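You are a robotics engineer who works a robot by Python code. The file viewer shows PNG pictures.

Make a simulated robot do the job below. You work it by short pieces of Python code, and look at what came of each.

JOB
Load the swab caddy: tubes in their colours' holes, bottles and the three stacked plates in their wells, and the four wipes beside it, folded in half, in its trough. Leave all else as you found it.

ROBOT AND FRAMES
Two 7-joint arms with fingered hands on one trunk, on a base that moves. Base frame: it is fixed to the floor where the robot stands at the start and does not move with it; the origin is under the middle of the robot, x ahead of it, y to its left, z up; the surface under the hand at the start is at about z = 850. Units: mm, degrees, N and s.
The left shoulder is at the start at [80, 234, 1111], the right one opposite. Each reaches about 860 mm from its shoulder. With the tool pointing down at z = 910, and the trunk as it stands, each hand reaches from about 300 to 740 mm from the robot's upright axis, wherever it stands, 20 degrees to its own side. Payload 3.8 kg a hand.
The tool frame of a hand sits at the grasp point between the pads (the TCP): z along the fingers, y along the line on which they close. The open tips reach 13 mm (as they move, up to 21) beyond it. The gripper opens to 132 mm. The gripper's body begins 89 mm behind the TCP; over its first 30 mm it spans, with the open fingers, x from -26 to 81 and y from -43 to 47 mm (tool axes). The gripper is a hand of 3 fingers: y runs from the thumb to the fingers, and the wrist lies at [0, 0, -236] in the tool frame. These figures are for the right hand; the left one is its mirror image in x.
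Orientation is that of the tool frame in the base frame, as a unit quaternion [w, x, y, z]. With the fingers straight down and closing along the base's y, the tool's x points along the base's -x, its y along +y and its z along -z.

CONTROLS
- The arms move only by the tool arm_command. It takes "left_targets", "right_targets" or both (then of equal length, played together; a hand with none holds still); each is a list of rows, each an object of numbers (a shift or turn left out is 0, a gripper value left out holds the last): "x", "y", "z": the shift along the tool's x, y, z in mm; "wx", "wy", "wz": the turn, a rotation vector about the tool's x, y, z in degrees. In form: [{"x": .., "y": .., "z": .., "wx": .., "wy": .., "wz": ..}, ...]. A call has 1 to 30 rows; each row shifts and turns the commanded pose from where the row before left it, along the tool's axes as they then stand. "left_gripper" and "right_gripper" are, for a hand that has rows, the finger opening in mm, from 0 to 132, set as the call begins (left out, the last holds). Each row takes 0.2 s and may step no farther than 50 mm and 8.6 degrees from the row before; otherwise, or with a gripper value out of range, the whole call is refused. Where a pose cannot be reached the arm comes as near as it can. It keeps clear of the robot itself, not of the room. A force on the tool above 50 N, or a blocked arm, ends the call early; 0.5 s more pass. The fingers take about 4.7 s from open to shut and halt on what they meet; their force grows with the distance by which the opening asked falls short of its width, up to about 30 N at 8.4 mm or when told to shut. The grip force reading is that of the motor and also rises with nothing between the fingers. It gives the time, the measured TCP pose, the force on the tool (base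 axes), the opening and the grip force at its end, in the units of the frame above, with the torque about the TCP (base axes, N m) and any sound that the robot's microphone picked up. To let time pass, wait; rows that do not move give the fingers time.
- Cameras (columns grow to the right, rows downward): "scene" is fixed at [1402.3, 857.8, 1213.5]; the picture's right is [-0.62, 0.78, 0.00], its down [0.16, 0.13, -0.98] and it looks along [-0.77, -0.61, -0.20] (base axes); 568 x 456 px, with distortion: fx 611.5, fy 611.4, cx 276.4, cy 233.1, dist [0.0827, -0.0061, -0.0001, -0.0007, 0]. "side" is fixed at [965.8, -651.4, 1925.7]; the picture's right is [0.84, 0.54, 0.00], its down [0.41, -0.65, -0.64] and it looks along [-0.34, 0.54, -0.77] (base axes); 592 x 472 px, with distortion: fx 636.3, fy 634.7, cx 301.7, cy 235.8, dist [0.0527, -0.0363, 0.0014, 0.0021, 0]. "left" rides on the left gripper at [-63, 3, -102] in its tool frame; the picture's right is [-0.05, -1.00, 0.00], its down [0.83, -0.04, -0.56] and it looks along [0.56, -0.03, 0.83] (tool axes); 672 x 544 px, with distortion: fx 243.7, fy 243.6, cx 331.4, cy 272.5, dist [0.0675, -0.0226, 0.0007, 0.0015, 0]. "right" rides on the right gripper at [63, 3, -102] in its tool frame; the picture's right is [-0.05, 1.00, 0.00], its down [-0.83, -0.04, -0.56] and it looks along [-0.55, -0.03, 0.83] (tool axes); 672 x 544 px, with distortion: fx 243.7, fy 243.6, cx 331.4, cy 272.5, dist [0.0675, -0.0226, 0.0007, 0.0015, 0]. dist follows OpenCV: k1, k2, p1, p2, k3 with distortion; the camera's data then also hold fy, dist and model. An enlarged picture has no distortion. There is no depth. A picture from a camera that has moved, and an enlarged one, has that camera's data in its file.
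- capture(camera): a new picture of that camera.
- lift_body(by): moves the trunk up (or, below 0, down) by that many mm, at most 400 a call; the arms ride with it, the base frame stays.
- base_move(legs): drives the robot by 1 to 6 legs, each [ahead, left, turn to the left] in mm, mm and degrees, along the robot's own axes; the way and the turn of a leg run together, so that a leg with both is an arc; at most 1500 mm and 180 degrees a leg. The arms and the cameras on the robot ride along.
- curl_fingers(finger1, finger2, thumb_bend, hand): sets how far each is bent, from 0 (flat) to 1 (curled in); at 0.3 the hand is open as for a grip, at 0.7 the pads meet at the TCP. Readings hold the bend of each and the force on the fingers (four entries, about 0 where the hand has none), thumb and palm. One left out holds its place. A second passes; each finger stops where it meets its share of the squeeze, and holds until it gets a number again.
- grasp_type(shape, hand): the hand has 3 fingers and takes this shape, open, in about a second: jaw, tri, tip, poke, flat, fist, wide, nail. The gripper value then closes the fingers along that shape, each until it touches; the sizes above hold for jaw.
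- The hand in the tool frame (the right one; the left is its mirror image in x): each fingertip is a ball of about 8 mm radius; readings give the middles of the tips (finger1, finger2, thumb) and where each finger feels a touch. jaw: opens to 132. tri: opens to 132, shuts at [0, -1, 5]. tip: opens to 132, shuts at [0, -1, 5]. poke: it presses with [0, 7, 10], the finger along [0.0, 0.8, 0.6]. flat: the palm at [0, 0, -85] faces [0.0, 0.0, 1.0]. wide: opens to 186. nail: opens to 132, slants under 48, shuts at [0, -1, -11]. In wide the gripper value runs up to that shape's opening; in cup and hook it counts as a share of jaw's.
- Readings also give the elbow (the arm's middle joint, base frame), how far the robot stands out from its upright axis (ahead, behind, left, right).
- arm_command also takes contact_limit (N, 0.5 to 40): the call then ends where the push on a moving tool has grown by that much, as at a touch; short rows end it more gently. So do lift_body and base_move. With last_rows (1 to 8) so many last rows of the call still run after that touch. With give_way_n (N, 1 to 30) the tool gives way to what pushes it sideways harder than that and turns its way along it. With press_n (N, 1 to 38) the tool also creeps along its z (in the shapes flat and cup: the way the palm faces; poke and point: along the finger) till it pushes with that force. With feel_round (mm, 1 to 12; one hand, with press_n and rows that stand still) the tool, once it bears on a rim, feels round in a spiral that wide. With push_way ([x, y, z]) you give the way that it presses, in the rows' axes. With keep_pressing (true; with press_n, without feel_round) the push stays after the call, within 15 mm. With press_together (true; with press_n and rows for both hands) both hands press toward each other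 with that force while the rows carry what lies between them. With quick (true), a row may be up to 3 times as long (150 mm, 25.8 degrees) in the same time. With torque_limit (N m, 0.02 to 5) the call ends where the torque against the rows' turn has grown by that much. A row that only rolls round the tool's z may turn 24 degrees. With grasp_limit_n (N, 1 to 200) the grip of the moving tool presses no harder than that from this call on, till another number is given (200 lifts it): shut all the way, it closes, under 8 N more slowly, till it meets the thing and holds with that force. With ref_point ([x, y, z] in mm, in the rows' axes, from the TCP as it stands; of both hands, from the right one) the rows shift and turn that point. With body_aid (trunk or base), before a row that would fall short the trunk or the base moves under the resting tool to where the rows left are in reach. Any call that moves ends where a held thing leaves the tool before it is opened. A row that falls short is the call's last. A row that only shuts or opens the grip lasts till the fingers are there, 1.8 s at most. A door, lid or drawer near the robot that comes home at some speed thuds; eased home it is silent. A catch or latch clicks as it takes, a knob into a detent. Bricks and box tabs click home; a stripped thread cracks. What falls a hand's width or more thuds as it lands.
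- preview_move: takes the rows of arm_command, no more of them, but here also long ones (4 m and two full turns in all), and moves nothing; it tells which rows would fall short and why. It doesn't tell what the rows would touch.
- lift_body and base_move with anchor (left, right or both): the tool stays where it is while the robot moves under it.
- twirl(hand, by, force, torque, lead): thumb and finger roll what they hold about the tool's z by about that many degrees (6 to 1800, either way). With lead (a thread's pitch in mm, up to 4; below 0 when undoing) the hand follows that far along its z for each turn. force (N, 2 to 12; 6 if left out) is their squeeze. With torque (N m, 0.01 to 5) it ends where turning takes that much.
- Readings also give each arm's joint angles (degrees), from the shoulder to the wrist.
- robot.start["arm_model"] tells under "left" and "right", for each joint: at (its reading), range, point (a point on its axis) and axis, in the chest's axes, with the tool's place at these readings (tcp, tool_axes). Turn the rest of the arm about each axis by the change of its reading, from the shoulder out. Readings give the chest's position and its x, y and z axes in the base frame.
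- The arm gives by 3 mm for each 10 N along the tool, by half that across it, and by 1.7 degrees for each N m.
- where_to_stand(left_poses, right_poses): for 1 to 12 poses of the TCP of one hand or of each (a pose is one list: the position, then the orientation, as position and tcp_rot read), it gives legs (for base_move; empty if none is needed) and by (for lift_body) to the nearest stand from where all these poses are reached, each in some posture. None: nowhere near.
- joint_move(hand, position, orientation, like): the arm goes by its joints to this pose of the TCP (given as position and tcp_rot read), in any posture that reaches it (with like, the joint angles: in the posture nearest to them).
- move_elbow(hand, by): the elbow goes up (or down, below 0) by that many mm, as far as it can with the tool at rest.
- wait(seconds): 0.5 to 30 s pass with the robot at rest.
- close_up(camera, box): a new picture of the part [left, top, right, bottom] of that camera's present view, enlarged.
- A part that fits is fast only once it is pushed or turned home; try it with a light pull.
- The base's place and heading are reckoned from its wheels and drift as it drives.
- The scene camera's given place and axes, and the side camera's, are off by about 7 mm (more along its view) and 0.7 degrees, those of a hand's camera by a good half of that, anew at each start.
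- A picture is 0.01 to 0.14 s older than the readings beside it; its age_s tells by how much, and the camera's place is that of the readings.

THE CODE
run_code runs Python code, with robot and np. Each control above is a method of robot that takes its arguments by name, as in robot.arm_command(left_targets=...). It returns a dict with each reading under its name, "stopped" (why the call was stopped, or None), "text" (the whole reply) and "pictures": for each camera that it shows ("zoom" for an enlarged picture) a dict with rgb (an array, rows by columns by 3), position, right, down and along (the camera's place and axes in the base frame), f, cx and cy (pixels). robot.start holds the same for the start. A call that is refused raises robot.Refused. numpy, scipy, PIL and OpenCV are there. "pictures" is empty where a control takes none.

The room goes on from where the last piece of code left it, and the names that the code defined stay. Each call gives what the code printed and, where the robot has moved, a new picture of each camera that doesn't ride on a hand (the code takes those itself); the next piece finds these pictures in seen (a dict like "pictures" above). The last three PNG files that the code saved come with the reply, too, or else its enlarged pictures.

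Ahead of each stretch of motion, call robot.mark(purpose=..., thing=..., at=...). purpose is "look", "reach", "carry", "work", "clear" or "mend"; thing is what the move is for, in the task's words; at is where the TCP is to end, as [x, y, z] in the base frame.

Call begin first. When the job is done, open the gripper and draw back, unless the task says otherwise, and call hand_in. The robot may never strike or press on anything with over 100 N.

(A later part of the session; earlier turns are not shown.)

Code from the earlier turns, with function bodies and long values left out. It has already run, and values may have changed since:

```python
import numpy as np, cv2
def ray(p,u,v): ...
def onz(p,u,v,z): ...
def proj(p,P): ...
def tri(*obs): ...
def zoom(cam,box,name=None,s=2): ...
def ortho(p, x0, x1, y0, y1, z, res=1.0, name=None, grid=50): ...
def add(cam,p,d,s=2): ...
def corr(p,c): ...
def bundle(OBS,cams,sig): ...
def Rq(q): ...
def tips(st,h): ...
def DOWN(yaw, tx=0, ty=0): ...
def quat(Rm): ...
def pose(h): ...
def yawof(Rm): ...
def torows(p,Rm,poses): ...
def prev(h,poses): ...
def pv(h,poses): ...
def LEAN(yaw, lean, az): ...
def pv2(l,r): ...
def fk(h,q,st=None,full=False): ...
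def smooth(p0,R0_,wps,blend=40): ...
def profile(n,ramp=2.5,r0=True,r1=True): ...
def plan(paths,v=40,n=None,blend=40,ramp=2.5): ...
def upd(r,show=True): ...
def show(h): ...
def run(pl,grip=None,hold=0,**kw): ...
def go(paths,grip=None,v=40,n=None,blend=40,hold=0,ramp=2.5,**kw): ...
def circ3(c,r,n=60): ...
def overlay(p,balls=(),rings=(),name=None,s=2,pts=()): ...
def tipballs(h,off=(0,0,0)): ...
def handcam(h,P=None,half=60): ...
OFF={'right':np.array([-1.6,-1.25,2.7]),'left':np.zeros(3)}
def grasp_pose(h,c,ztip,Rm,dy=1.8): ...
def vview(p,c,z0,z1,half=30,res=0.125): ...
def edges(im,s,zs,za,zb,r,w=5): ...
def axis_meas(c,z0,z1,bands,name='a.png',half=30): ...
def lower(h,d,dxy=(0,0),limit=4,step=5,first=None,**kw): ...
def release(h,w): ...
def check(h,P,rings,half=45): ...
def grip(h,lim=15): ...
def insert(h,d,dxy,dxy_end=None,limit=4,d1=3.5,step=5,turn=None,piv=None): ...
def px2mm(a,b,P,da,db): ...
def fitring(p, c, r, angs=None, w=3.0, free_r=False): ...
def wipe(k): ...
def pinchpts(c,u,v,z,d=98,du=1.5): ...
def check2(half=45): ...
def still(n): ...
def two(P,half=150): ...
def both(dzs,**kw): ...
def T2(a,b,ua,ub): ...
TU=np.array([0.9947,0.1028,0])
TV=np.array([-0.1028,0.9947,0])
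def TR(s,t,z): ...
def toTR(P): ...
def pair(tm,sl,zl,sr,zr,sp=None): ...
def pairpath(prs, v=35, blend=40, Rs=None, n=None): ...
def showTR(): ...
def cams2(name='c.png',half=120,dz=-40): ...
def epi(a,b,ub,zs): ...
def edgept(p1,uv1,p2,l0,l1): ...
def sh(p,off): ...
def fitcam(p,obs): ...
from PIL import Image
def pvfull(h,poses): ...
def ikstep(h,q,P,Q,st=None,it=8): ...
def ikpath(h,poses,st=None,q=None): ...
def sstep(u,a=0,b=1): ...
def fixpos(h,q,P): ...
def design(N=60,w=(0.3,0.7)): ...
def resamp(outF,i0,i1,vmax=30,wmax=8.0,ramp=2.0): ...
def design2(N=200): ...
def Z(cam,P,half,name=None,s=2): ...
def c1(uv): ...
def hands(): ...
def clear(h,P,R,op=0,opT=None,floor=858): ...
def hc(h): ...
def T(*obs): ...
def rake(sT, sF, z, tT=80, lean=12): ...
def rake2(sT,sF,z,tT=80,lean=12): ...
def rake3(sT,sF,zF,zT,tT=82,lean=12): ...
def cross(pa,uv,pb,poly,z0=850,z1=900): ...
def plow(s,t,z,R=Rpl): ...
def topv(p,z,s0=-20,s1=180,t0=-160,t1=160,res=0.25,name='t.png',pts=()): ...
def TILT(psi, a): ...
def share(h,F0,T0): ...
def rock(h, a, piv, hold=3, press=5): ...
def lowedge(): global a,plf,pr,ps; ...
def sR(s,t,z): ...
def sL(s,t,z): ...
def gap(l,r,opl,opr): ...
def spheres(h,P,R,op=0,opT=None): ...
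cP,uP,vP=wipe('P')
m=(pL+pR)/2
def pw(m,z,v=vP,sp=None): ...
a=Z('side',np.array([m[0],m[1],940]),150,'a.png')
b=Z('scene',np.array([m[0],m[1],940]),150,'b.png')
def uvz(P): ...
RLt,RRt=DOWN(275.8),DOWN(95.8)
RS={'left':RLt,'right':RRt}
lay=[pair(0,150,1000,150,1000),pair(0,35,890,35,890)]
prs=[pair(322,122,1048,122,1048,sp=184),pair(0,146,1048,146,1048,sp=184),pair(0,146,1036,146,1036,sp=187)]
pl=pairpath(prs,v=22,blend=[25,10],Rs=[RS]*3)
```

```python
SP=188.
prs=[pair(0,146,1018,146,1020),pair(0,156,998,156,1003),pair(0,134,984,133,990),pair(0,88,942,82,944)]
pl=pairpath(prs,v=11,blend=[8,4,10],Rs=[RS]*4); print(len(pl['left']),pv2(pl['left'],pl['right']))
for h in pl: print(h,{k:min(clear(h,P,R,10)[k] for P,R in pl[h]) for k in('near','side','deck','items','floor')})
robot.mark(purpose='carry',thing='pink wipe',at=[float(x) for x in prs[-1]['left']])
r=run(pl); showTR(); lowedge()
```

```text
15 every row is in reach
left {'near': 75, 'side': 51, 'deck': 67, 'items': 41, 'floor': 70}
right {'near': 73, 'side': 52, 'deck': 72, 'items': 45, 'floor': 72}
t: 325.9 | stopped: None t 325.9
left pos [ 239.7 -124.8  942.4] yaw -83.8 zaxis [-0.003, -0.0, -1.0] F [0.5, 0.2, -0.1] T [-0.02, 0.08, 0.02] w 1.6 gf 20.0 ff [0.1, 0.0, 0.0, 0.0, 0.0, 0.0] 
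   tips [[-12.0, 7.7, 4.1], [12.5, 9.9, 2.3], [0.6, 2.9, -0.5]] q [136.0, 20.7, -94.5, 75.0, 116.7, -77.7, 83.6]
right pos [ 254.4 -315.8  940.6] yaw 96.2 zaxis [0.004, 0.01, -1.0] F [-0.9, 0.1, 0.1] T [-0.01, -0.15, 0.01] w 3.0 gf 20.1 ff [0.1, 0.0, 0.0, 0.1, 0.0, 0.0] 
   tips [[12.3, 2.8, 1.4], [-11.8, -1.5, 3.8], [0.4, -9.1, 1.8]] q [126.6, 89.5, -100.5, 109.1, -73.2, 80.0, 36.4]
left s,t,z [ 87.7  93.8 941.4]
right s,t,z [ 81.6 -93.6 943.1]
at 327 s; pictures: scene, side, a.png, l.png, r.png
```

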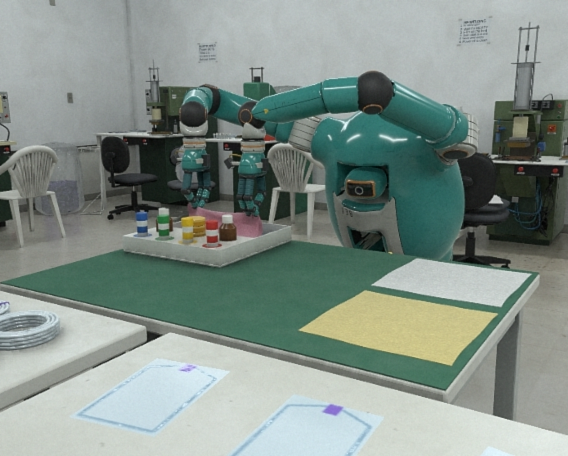

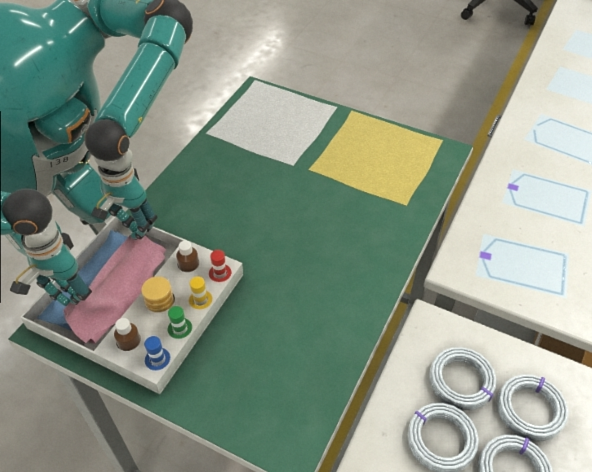

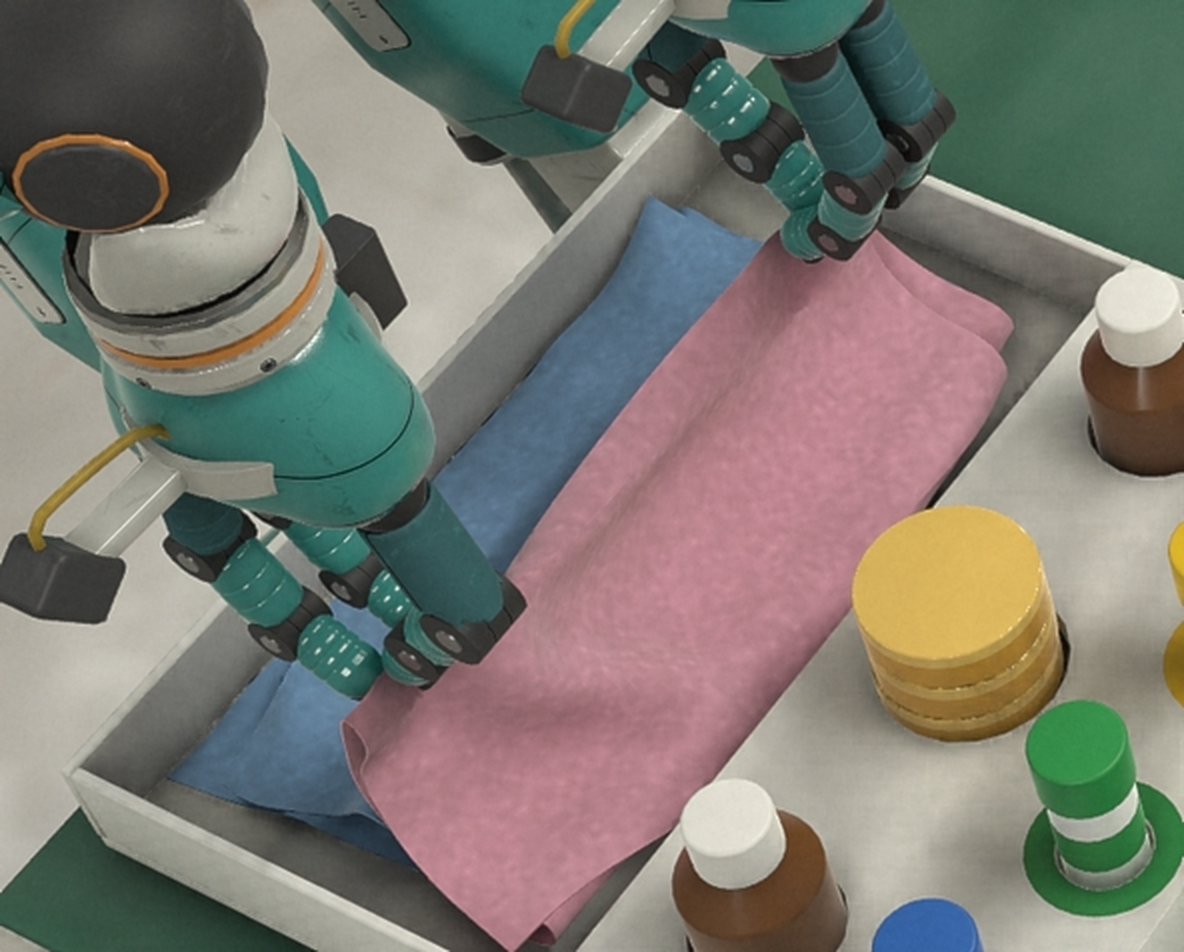

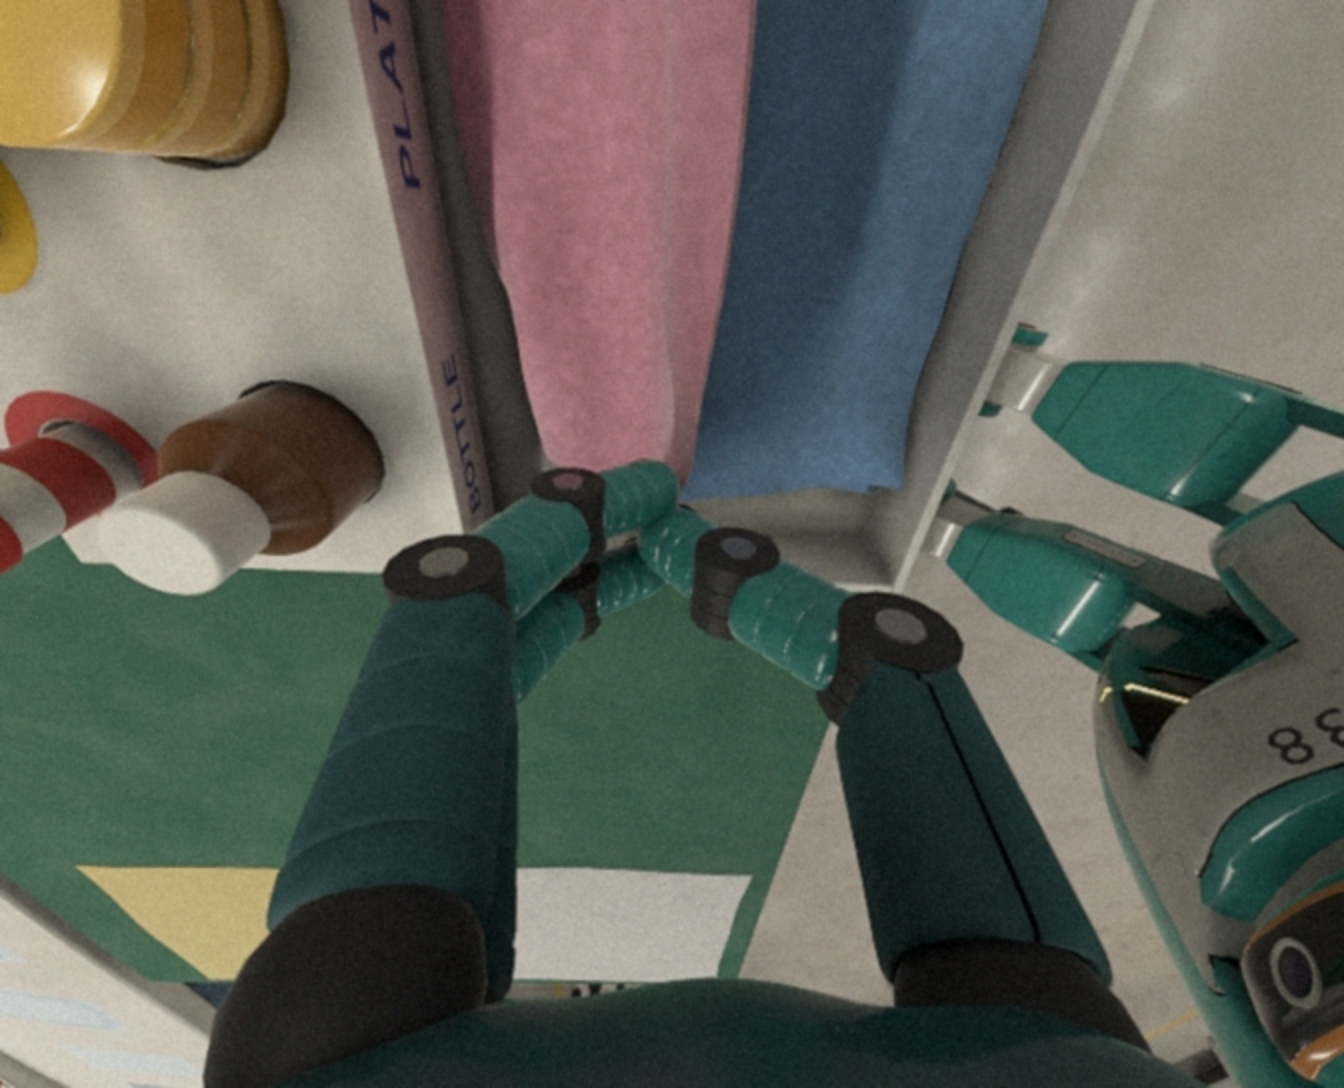

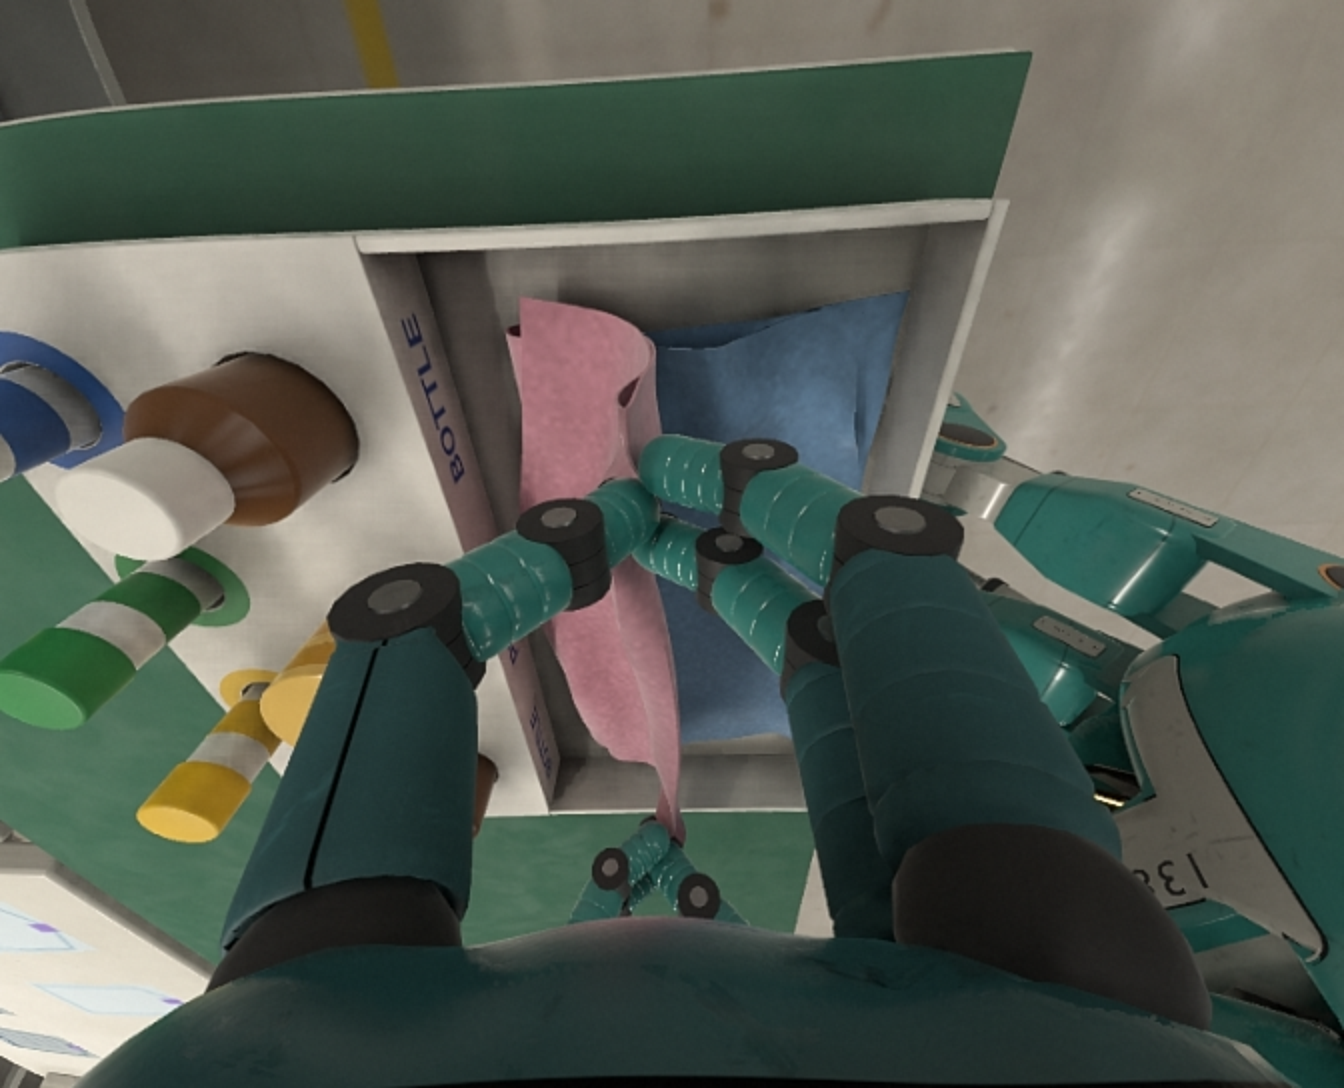

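```python
def zoom(cam,box,name,k=2):
    z=robot.close_up(camera=cam,box=box)['pictures']['zoom']; im=Image.fromarray(z['rgb']); im.resize((im.width*k,im.height*k),Image.BICUBIC).save(name); return z
z1=zoom('right',[210,120,360,240],'r.png'); 
a=Z('side',TR(130,-115,870),45,'a.png'); b=Z('side',TR(125,110,870),45,'b.png')
```

```text
at 327 s; pictures: r.png, a.png, b.png
```

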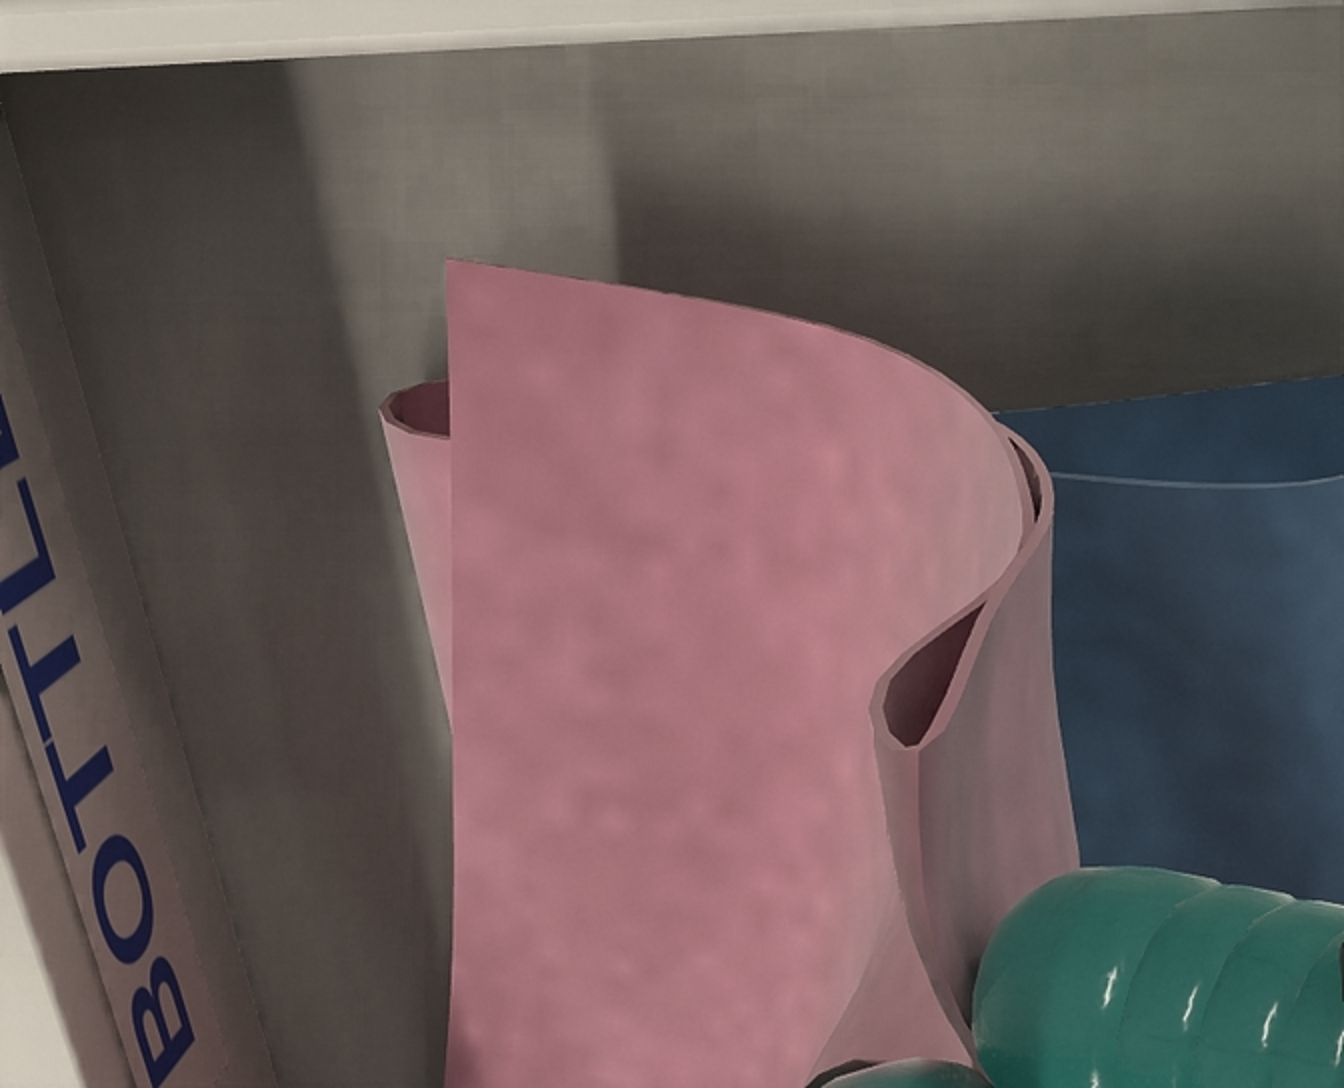

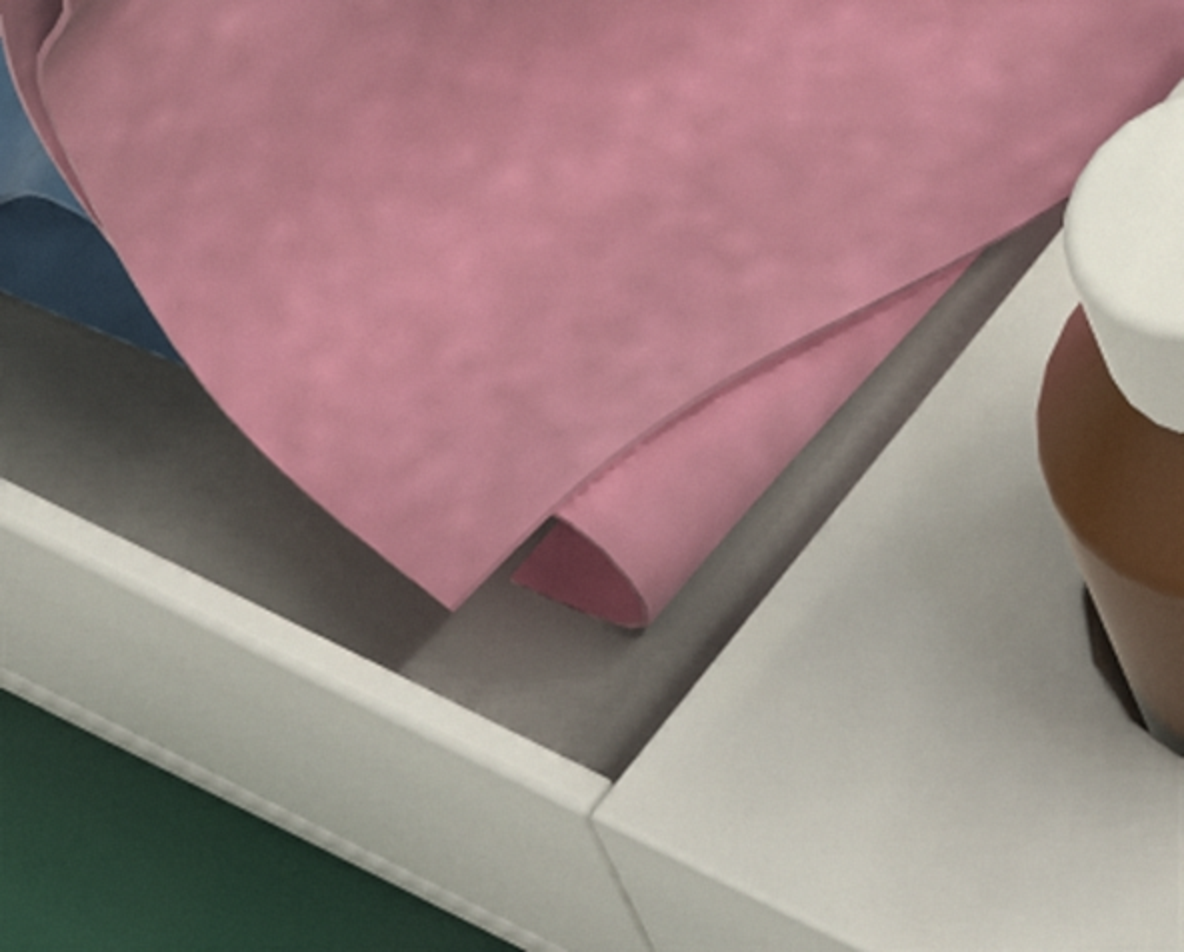

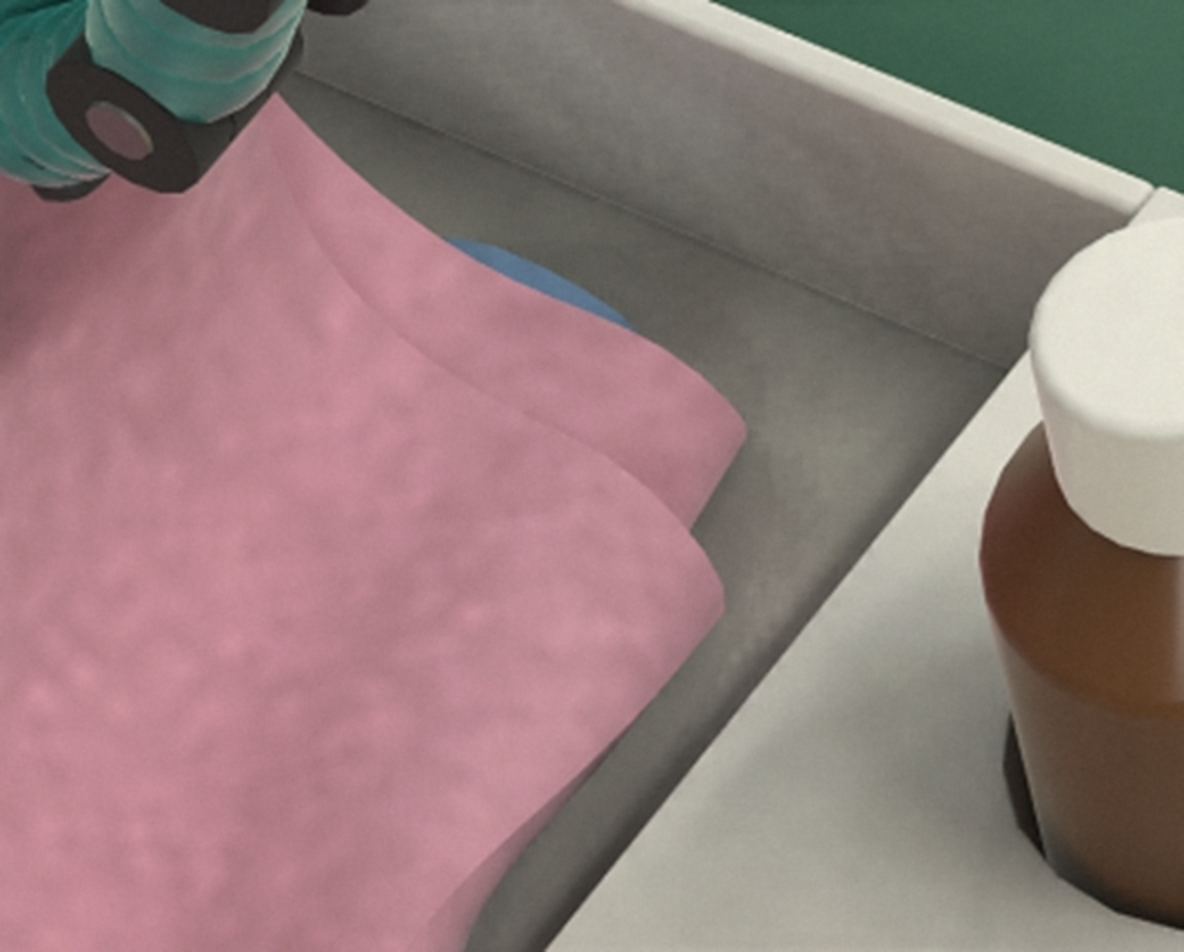

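```python
prs=[pair(3,105,996,103,1008),pair(4,135,1002,135,1015),pair(4,162,993,162,1006)]
pl=pairpath(prs,v=16,blend=[15,12],Rs=[RS]*3); print(len(pl['left']),pv2(pl['left'],pl['right']))
for h in pl: print(h,{k:min(clear(h,P,R,10)[k] for P,R in pl[h]) for k in('near','side','deck','items','floor')})
robot.mark(purpose='mend',thing='pink wipe',at=[float(x) for x in prs[-1]['left']])
r=run(pl); showTR(); lowedge()
```

```text
10 every row is in reach
left {'near': 78, 'side': 53, 'deck': 68, 'items': 34, 'floor': 73}
right {'near': 76, 'side': 55, 'deck': 74, 'items': 46, 'floor': 75}
t: 329.1 | stopped: None t 329.1
left pos [ 313.3 -113.   993.7] yaw -84.3 zaxis [-0.003, -0.0, -1.0] F [0.2, 0.2, -0.1] T [-0.03, 0.01, 0.01] w 1.6 gf 20.0 ff [0.0, 0.0, 0.1, 0.0, 0.0, 0.0] 
   tips [[-12.0, 7.7, 4.1], [12.5, 9.9, 2.3], [0.6, 2.9, -0.5]] q [136.2, 16.7, -92.6, 51.4, 118.2, -88.6, 66.6]
right pos [ 335.1 -303.9 1003.9] yaw 95.8 zaxis [0.003, -0.008, -1.0] F [-1.0, -0.3, -0.3] T [0.06, -0.16, 0.02] w 3.0 gf 20.1 ff [0.0, 0.0, 0.0, 0.0, 0.0, 0.1] 
   tips [[12.3, 2.8, 1.4], [-11.8, -1.5, 3.8], [0.4, -9.1, 1.8]] q [130.3, 76.2, -98.0, 85.3, -68.9, 89.2, 28.3]
left s,t,z [162.1  98.  992.7]
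right s,t,z [ 163.1  -90.  1006.4]
at 329 s; pictures: scene, side, a.png, l.png, r.png
```

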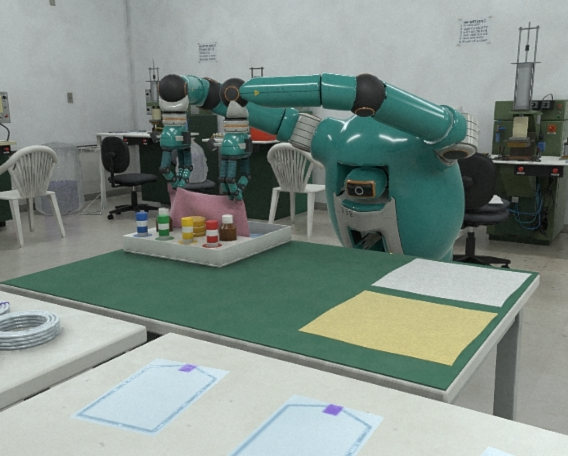

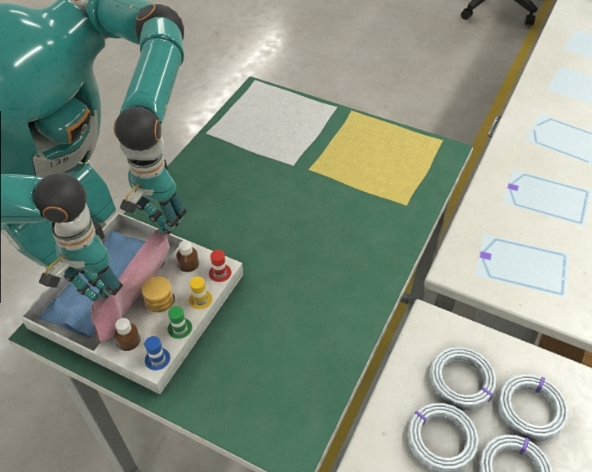

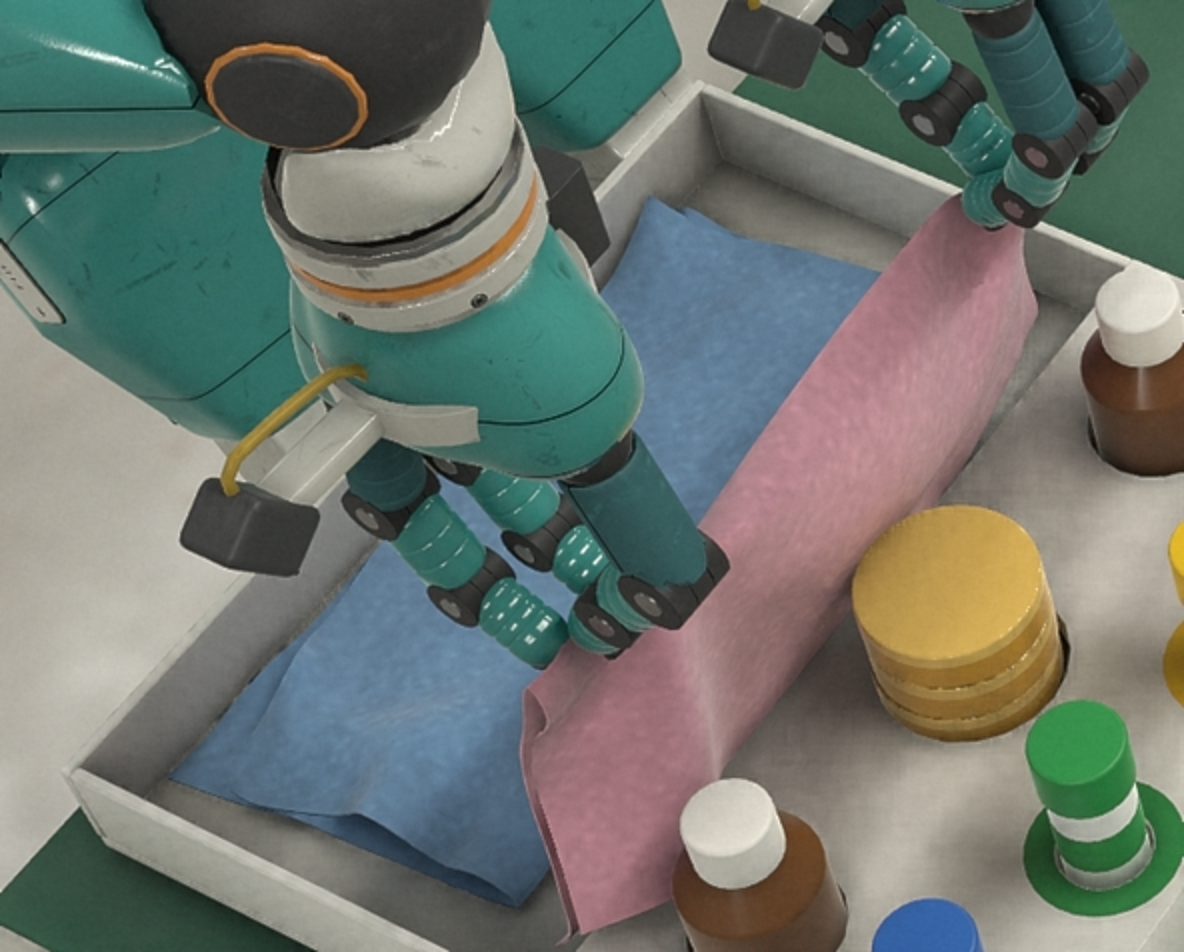

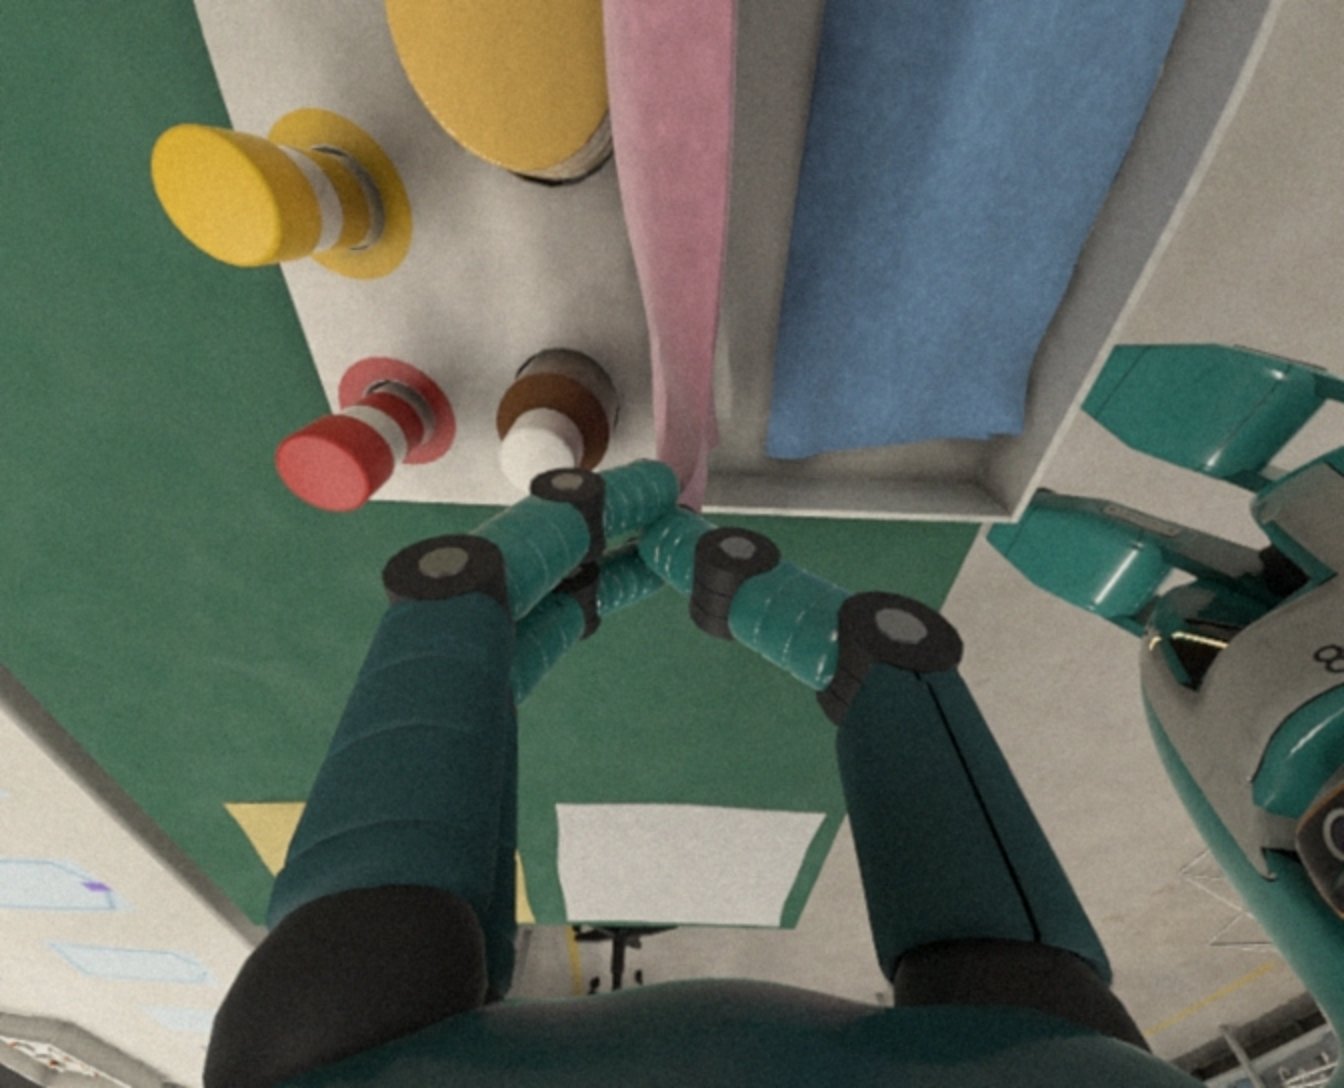

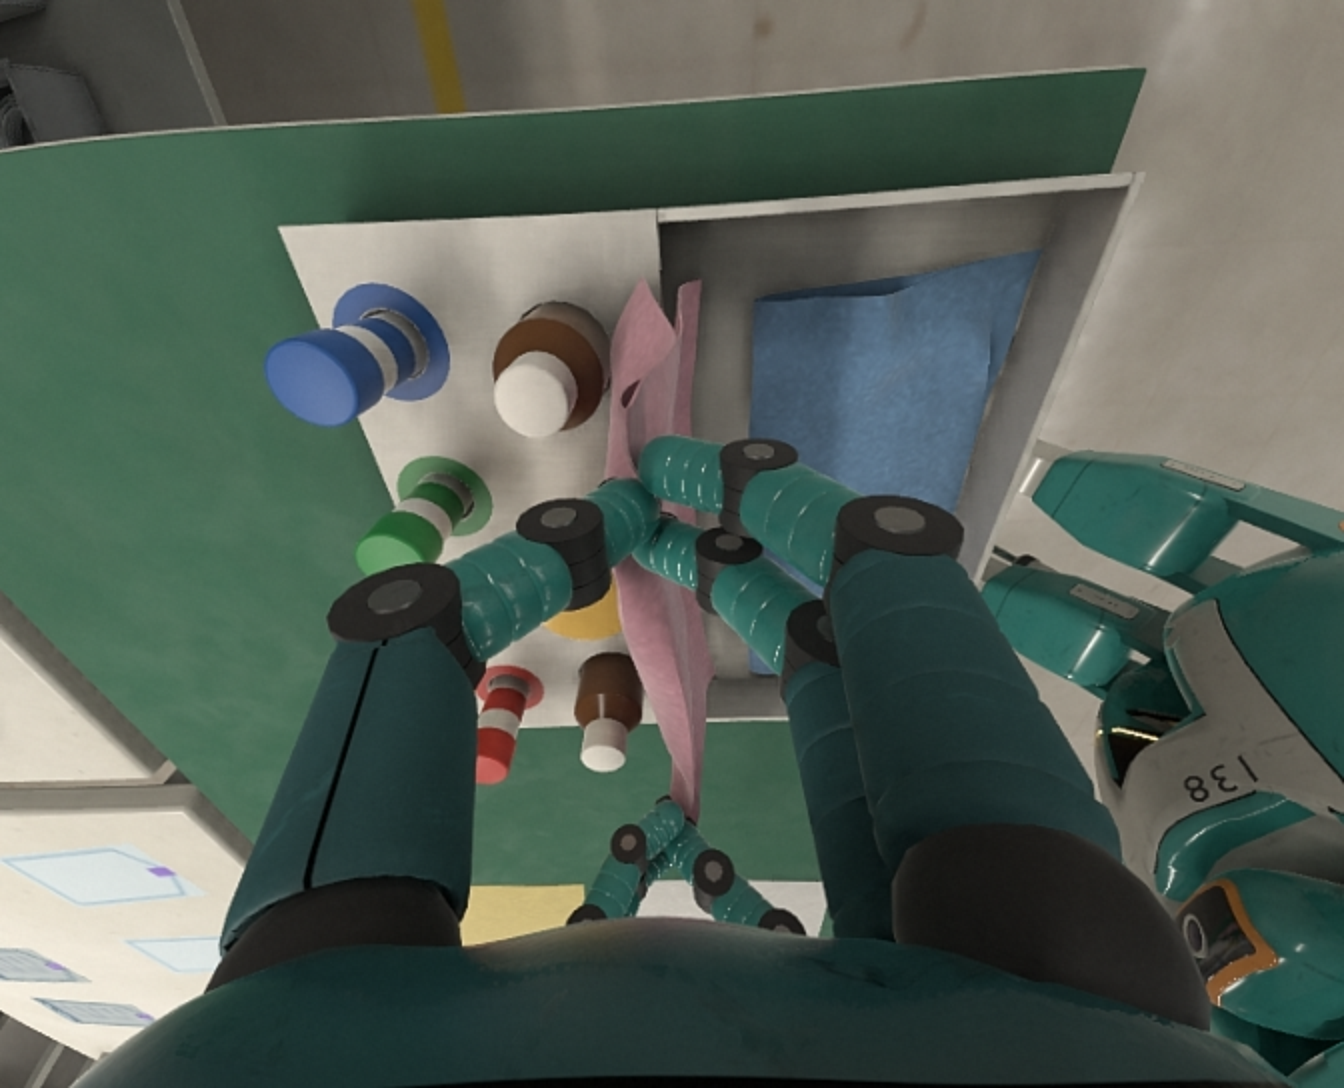

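```python
z1=zoom('right',[290,125,390,205],'r.png'); z2=zoom('left',[300,170,400,250],'l.png')
a=Z('side',TR(150,-120,880),40,'a.png')
```

```text
at 329 s; pictures: r.png, l.png, a.png
```

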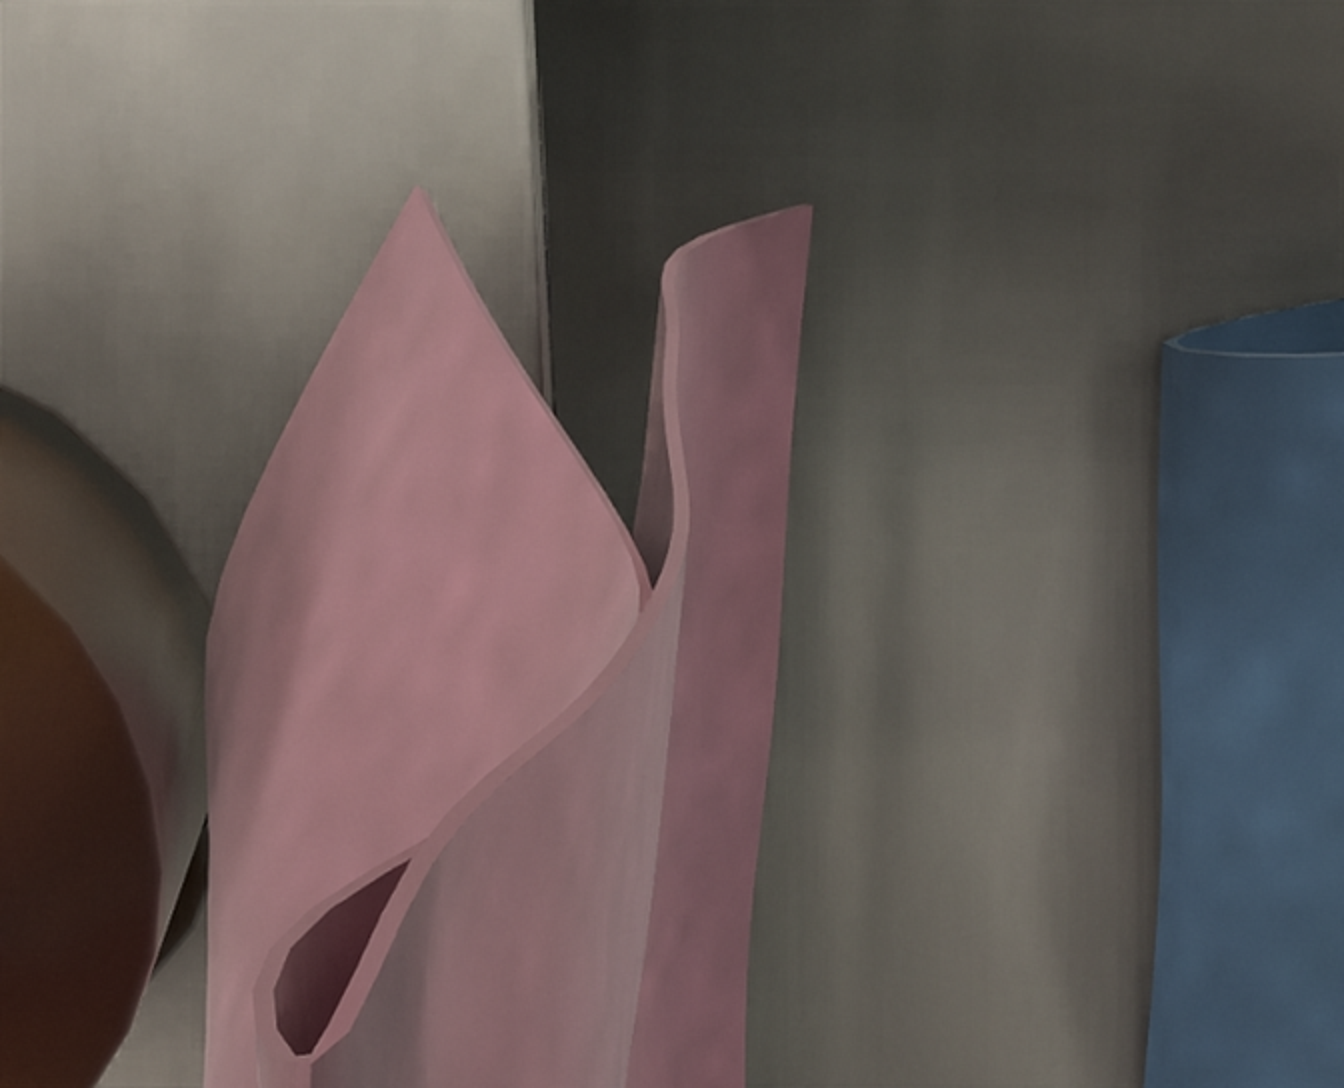

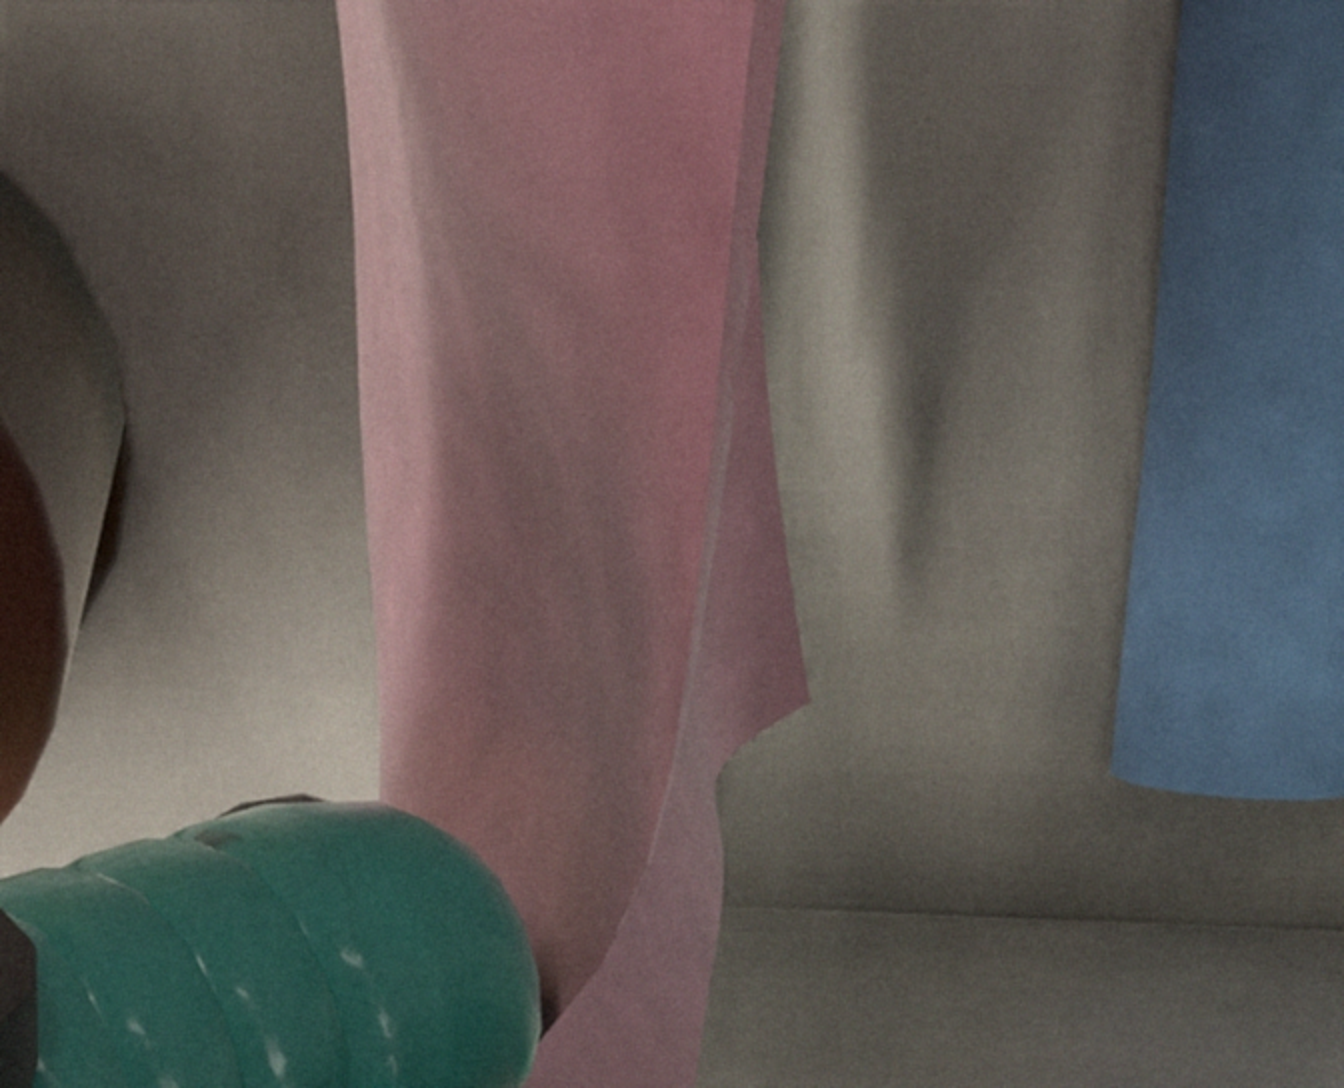

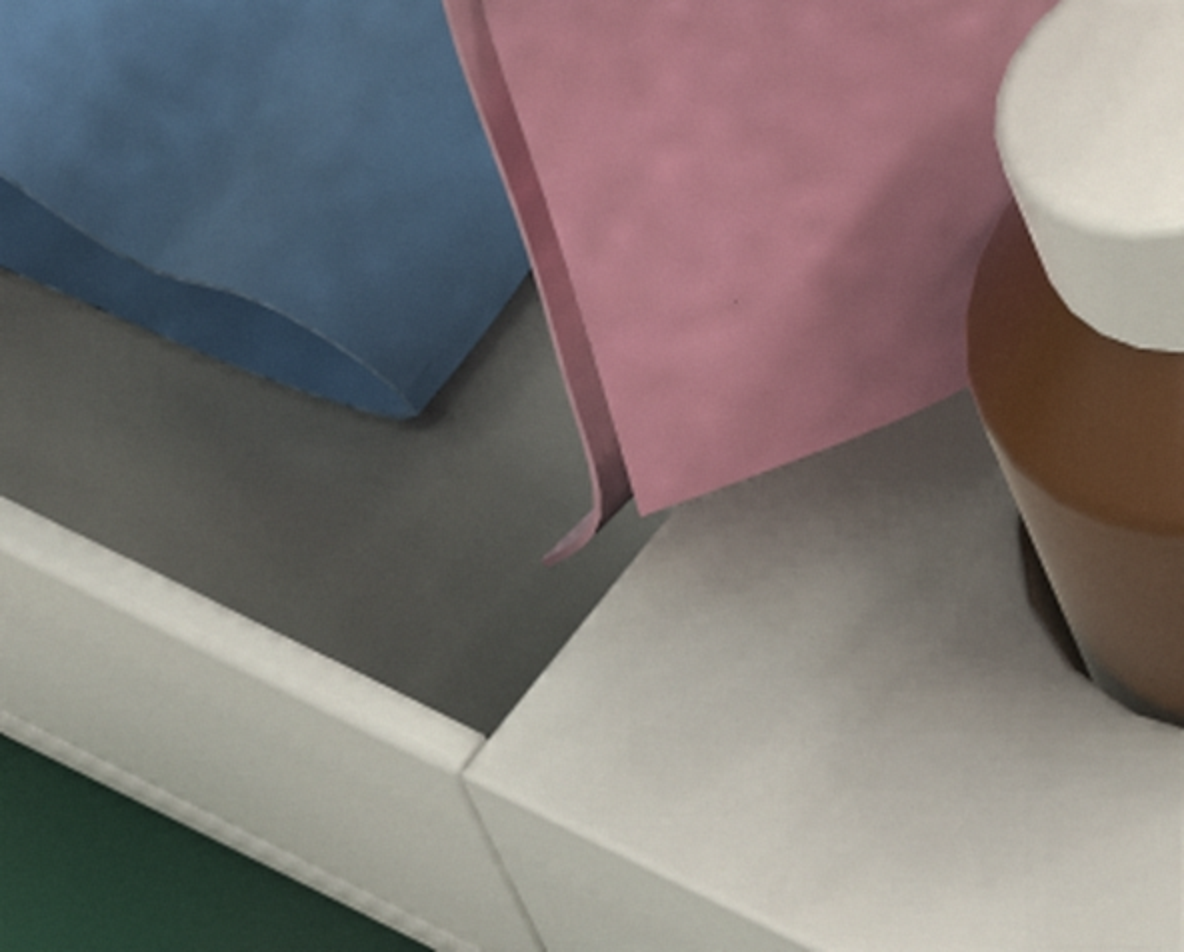

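```python
prs=[pair(4,162,981,162,994),pair(4,128,976,126,989),pair(4,104,962,100,974),pair(3,84,944,78,953)]
pl=pairpath(prs,v=9,blend=[4,10,10],Rs=[RS]*4); print(len(pl['left']),pv2(pl['left'],pl['right']))
for h in pl: print(h,{k:min(clear(h,P,R,10)[k] for P,R in pl[h]) for k in('near','side','deck','items','floor')})
robot.mark(purpose='carry',thing='pink wipe',at=[float(x) for x in prs[-1]['left']])
r=run(pl); showTR(); a=Z('side',TR(80,0,890),140,'a.png'); z1=zoom('right',[190,110,370,255],'r.png'); z2=zoom('left',[200,110,400,270],'l.png')
```

```text
15 every row is in reach
left {'near': 74, 'side': 50, 'deck': 71, 'items': 26, 'floor': 72}
right {'near': 77, 'side': 61, 'deck': 81, 'items': 36, 'floor': 81}
t: 332.7 | stopped: None t 332.7
left pos [ 236.5 -122.8  945.3] yaw -84.3 zaxis [0.0, -0.003, -1.0] F [0.4, 0.5, 0.1] T [-0.08, 0.07, 0.02] w 1.6 gf 19.8 ff [0.0, 0.1, 0.0, 0.0, 0.0, 0.0] 
   tips [[-12.0, 7.7, 4.1], [12.5, 9.9, 2.3], [0.6, 2.9, -0.5]] q [136.8, 21.3, -95.3, 76.2, 117.6, -77.0, 83.5]
right pos [ 249.8 -313.6  950.4] yaw 95.4 zaxis [-0.004, 0.001, -1.0] F [-1.2, -0.2, 0.2] T [0.04, -0.2, 0.01] w 3.0 gf 20.1 ff [0.1, 0.0, 0.1, 0.0, 0.0, 0.0] 
   tips [[12.3, 2.8, 1.4], [-11.8, -1.5, 3.8], [0.4, -9.1, 1.8]] q [126.4, 89.7, -98.4, 109.7, -72.9, 82.2, 38.2]
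left s,t,z [ 84.7  96.1 944.3]
right s,t,z [ 77.3 -90.9 952.9]
at 333 s; pictures: scene, side, a.png, r.png, l.png
```

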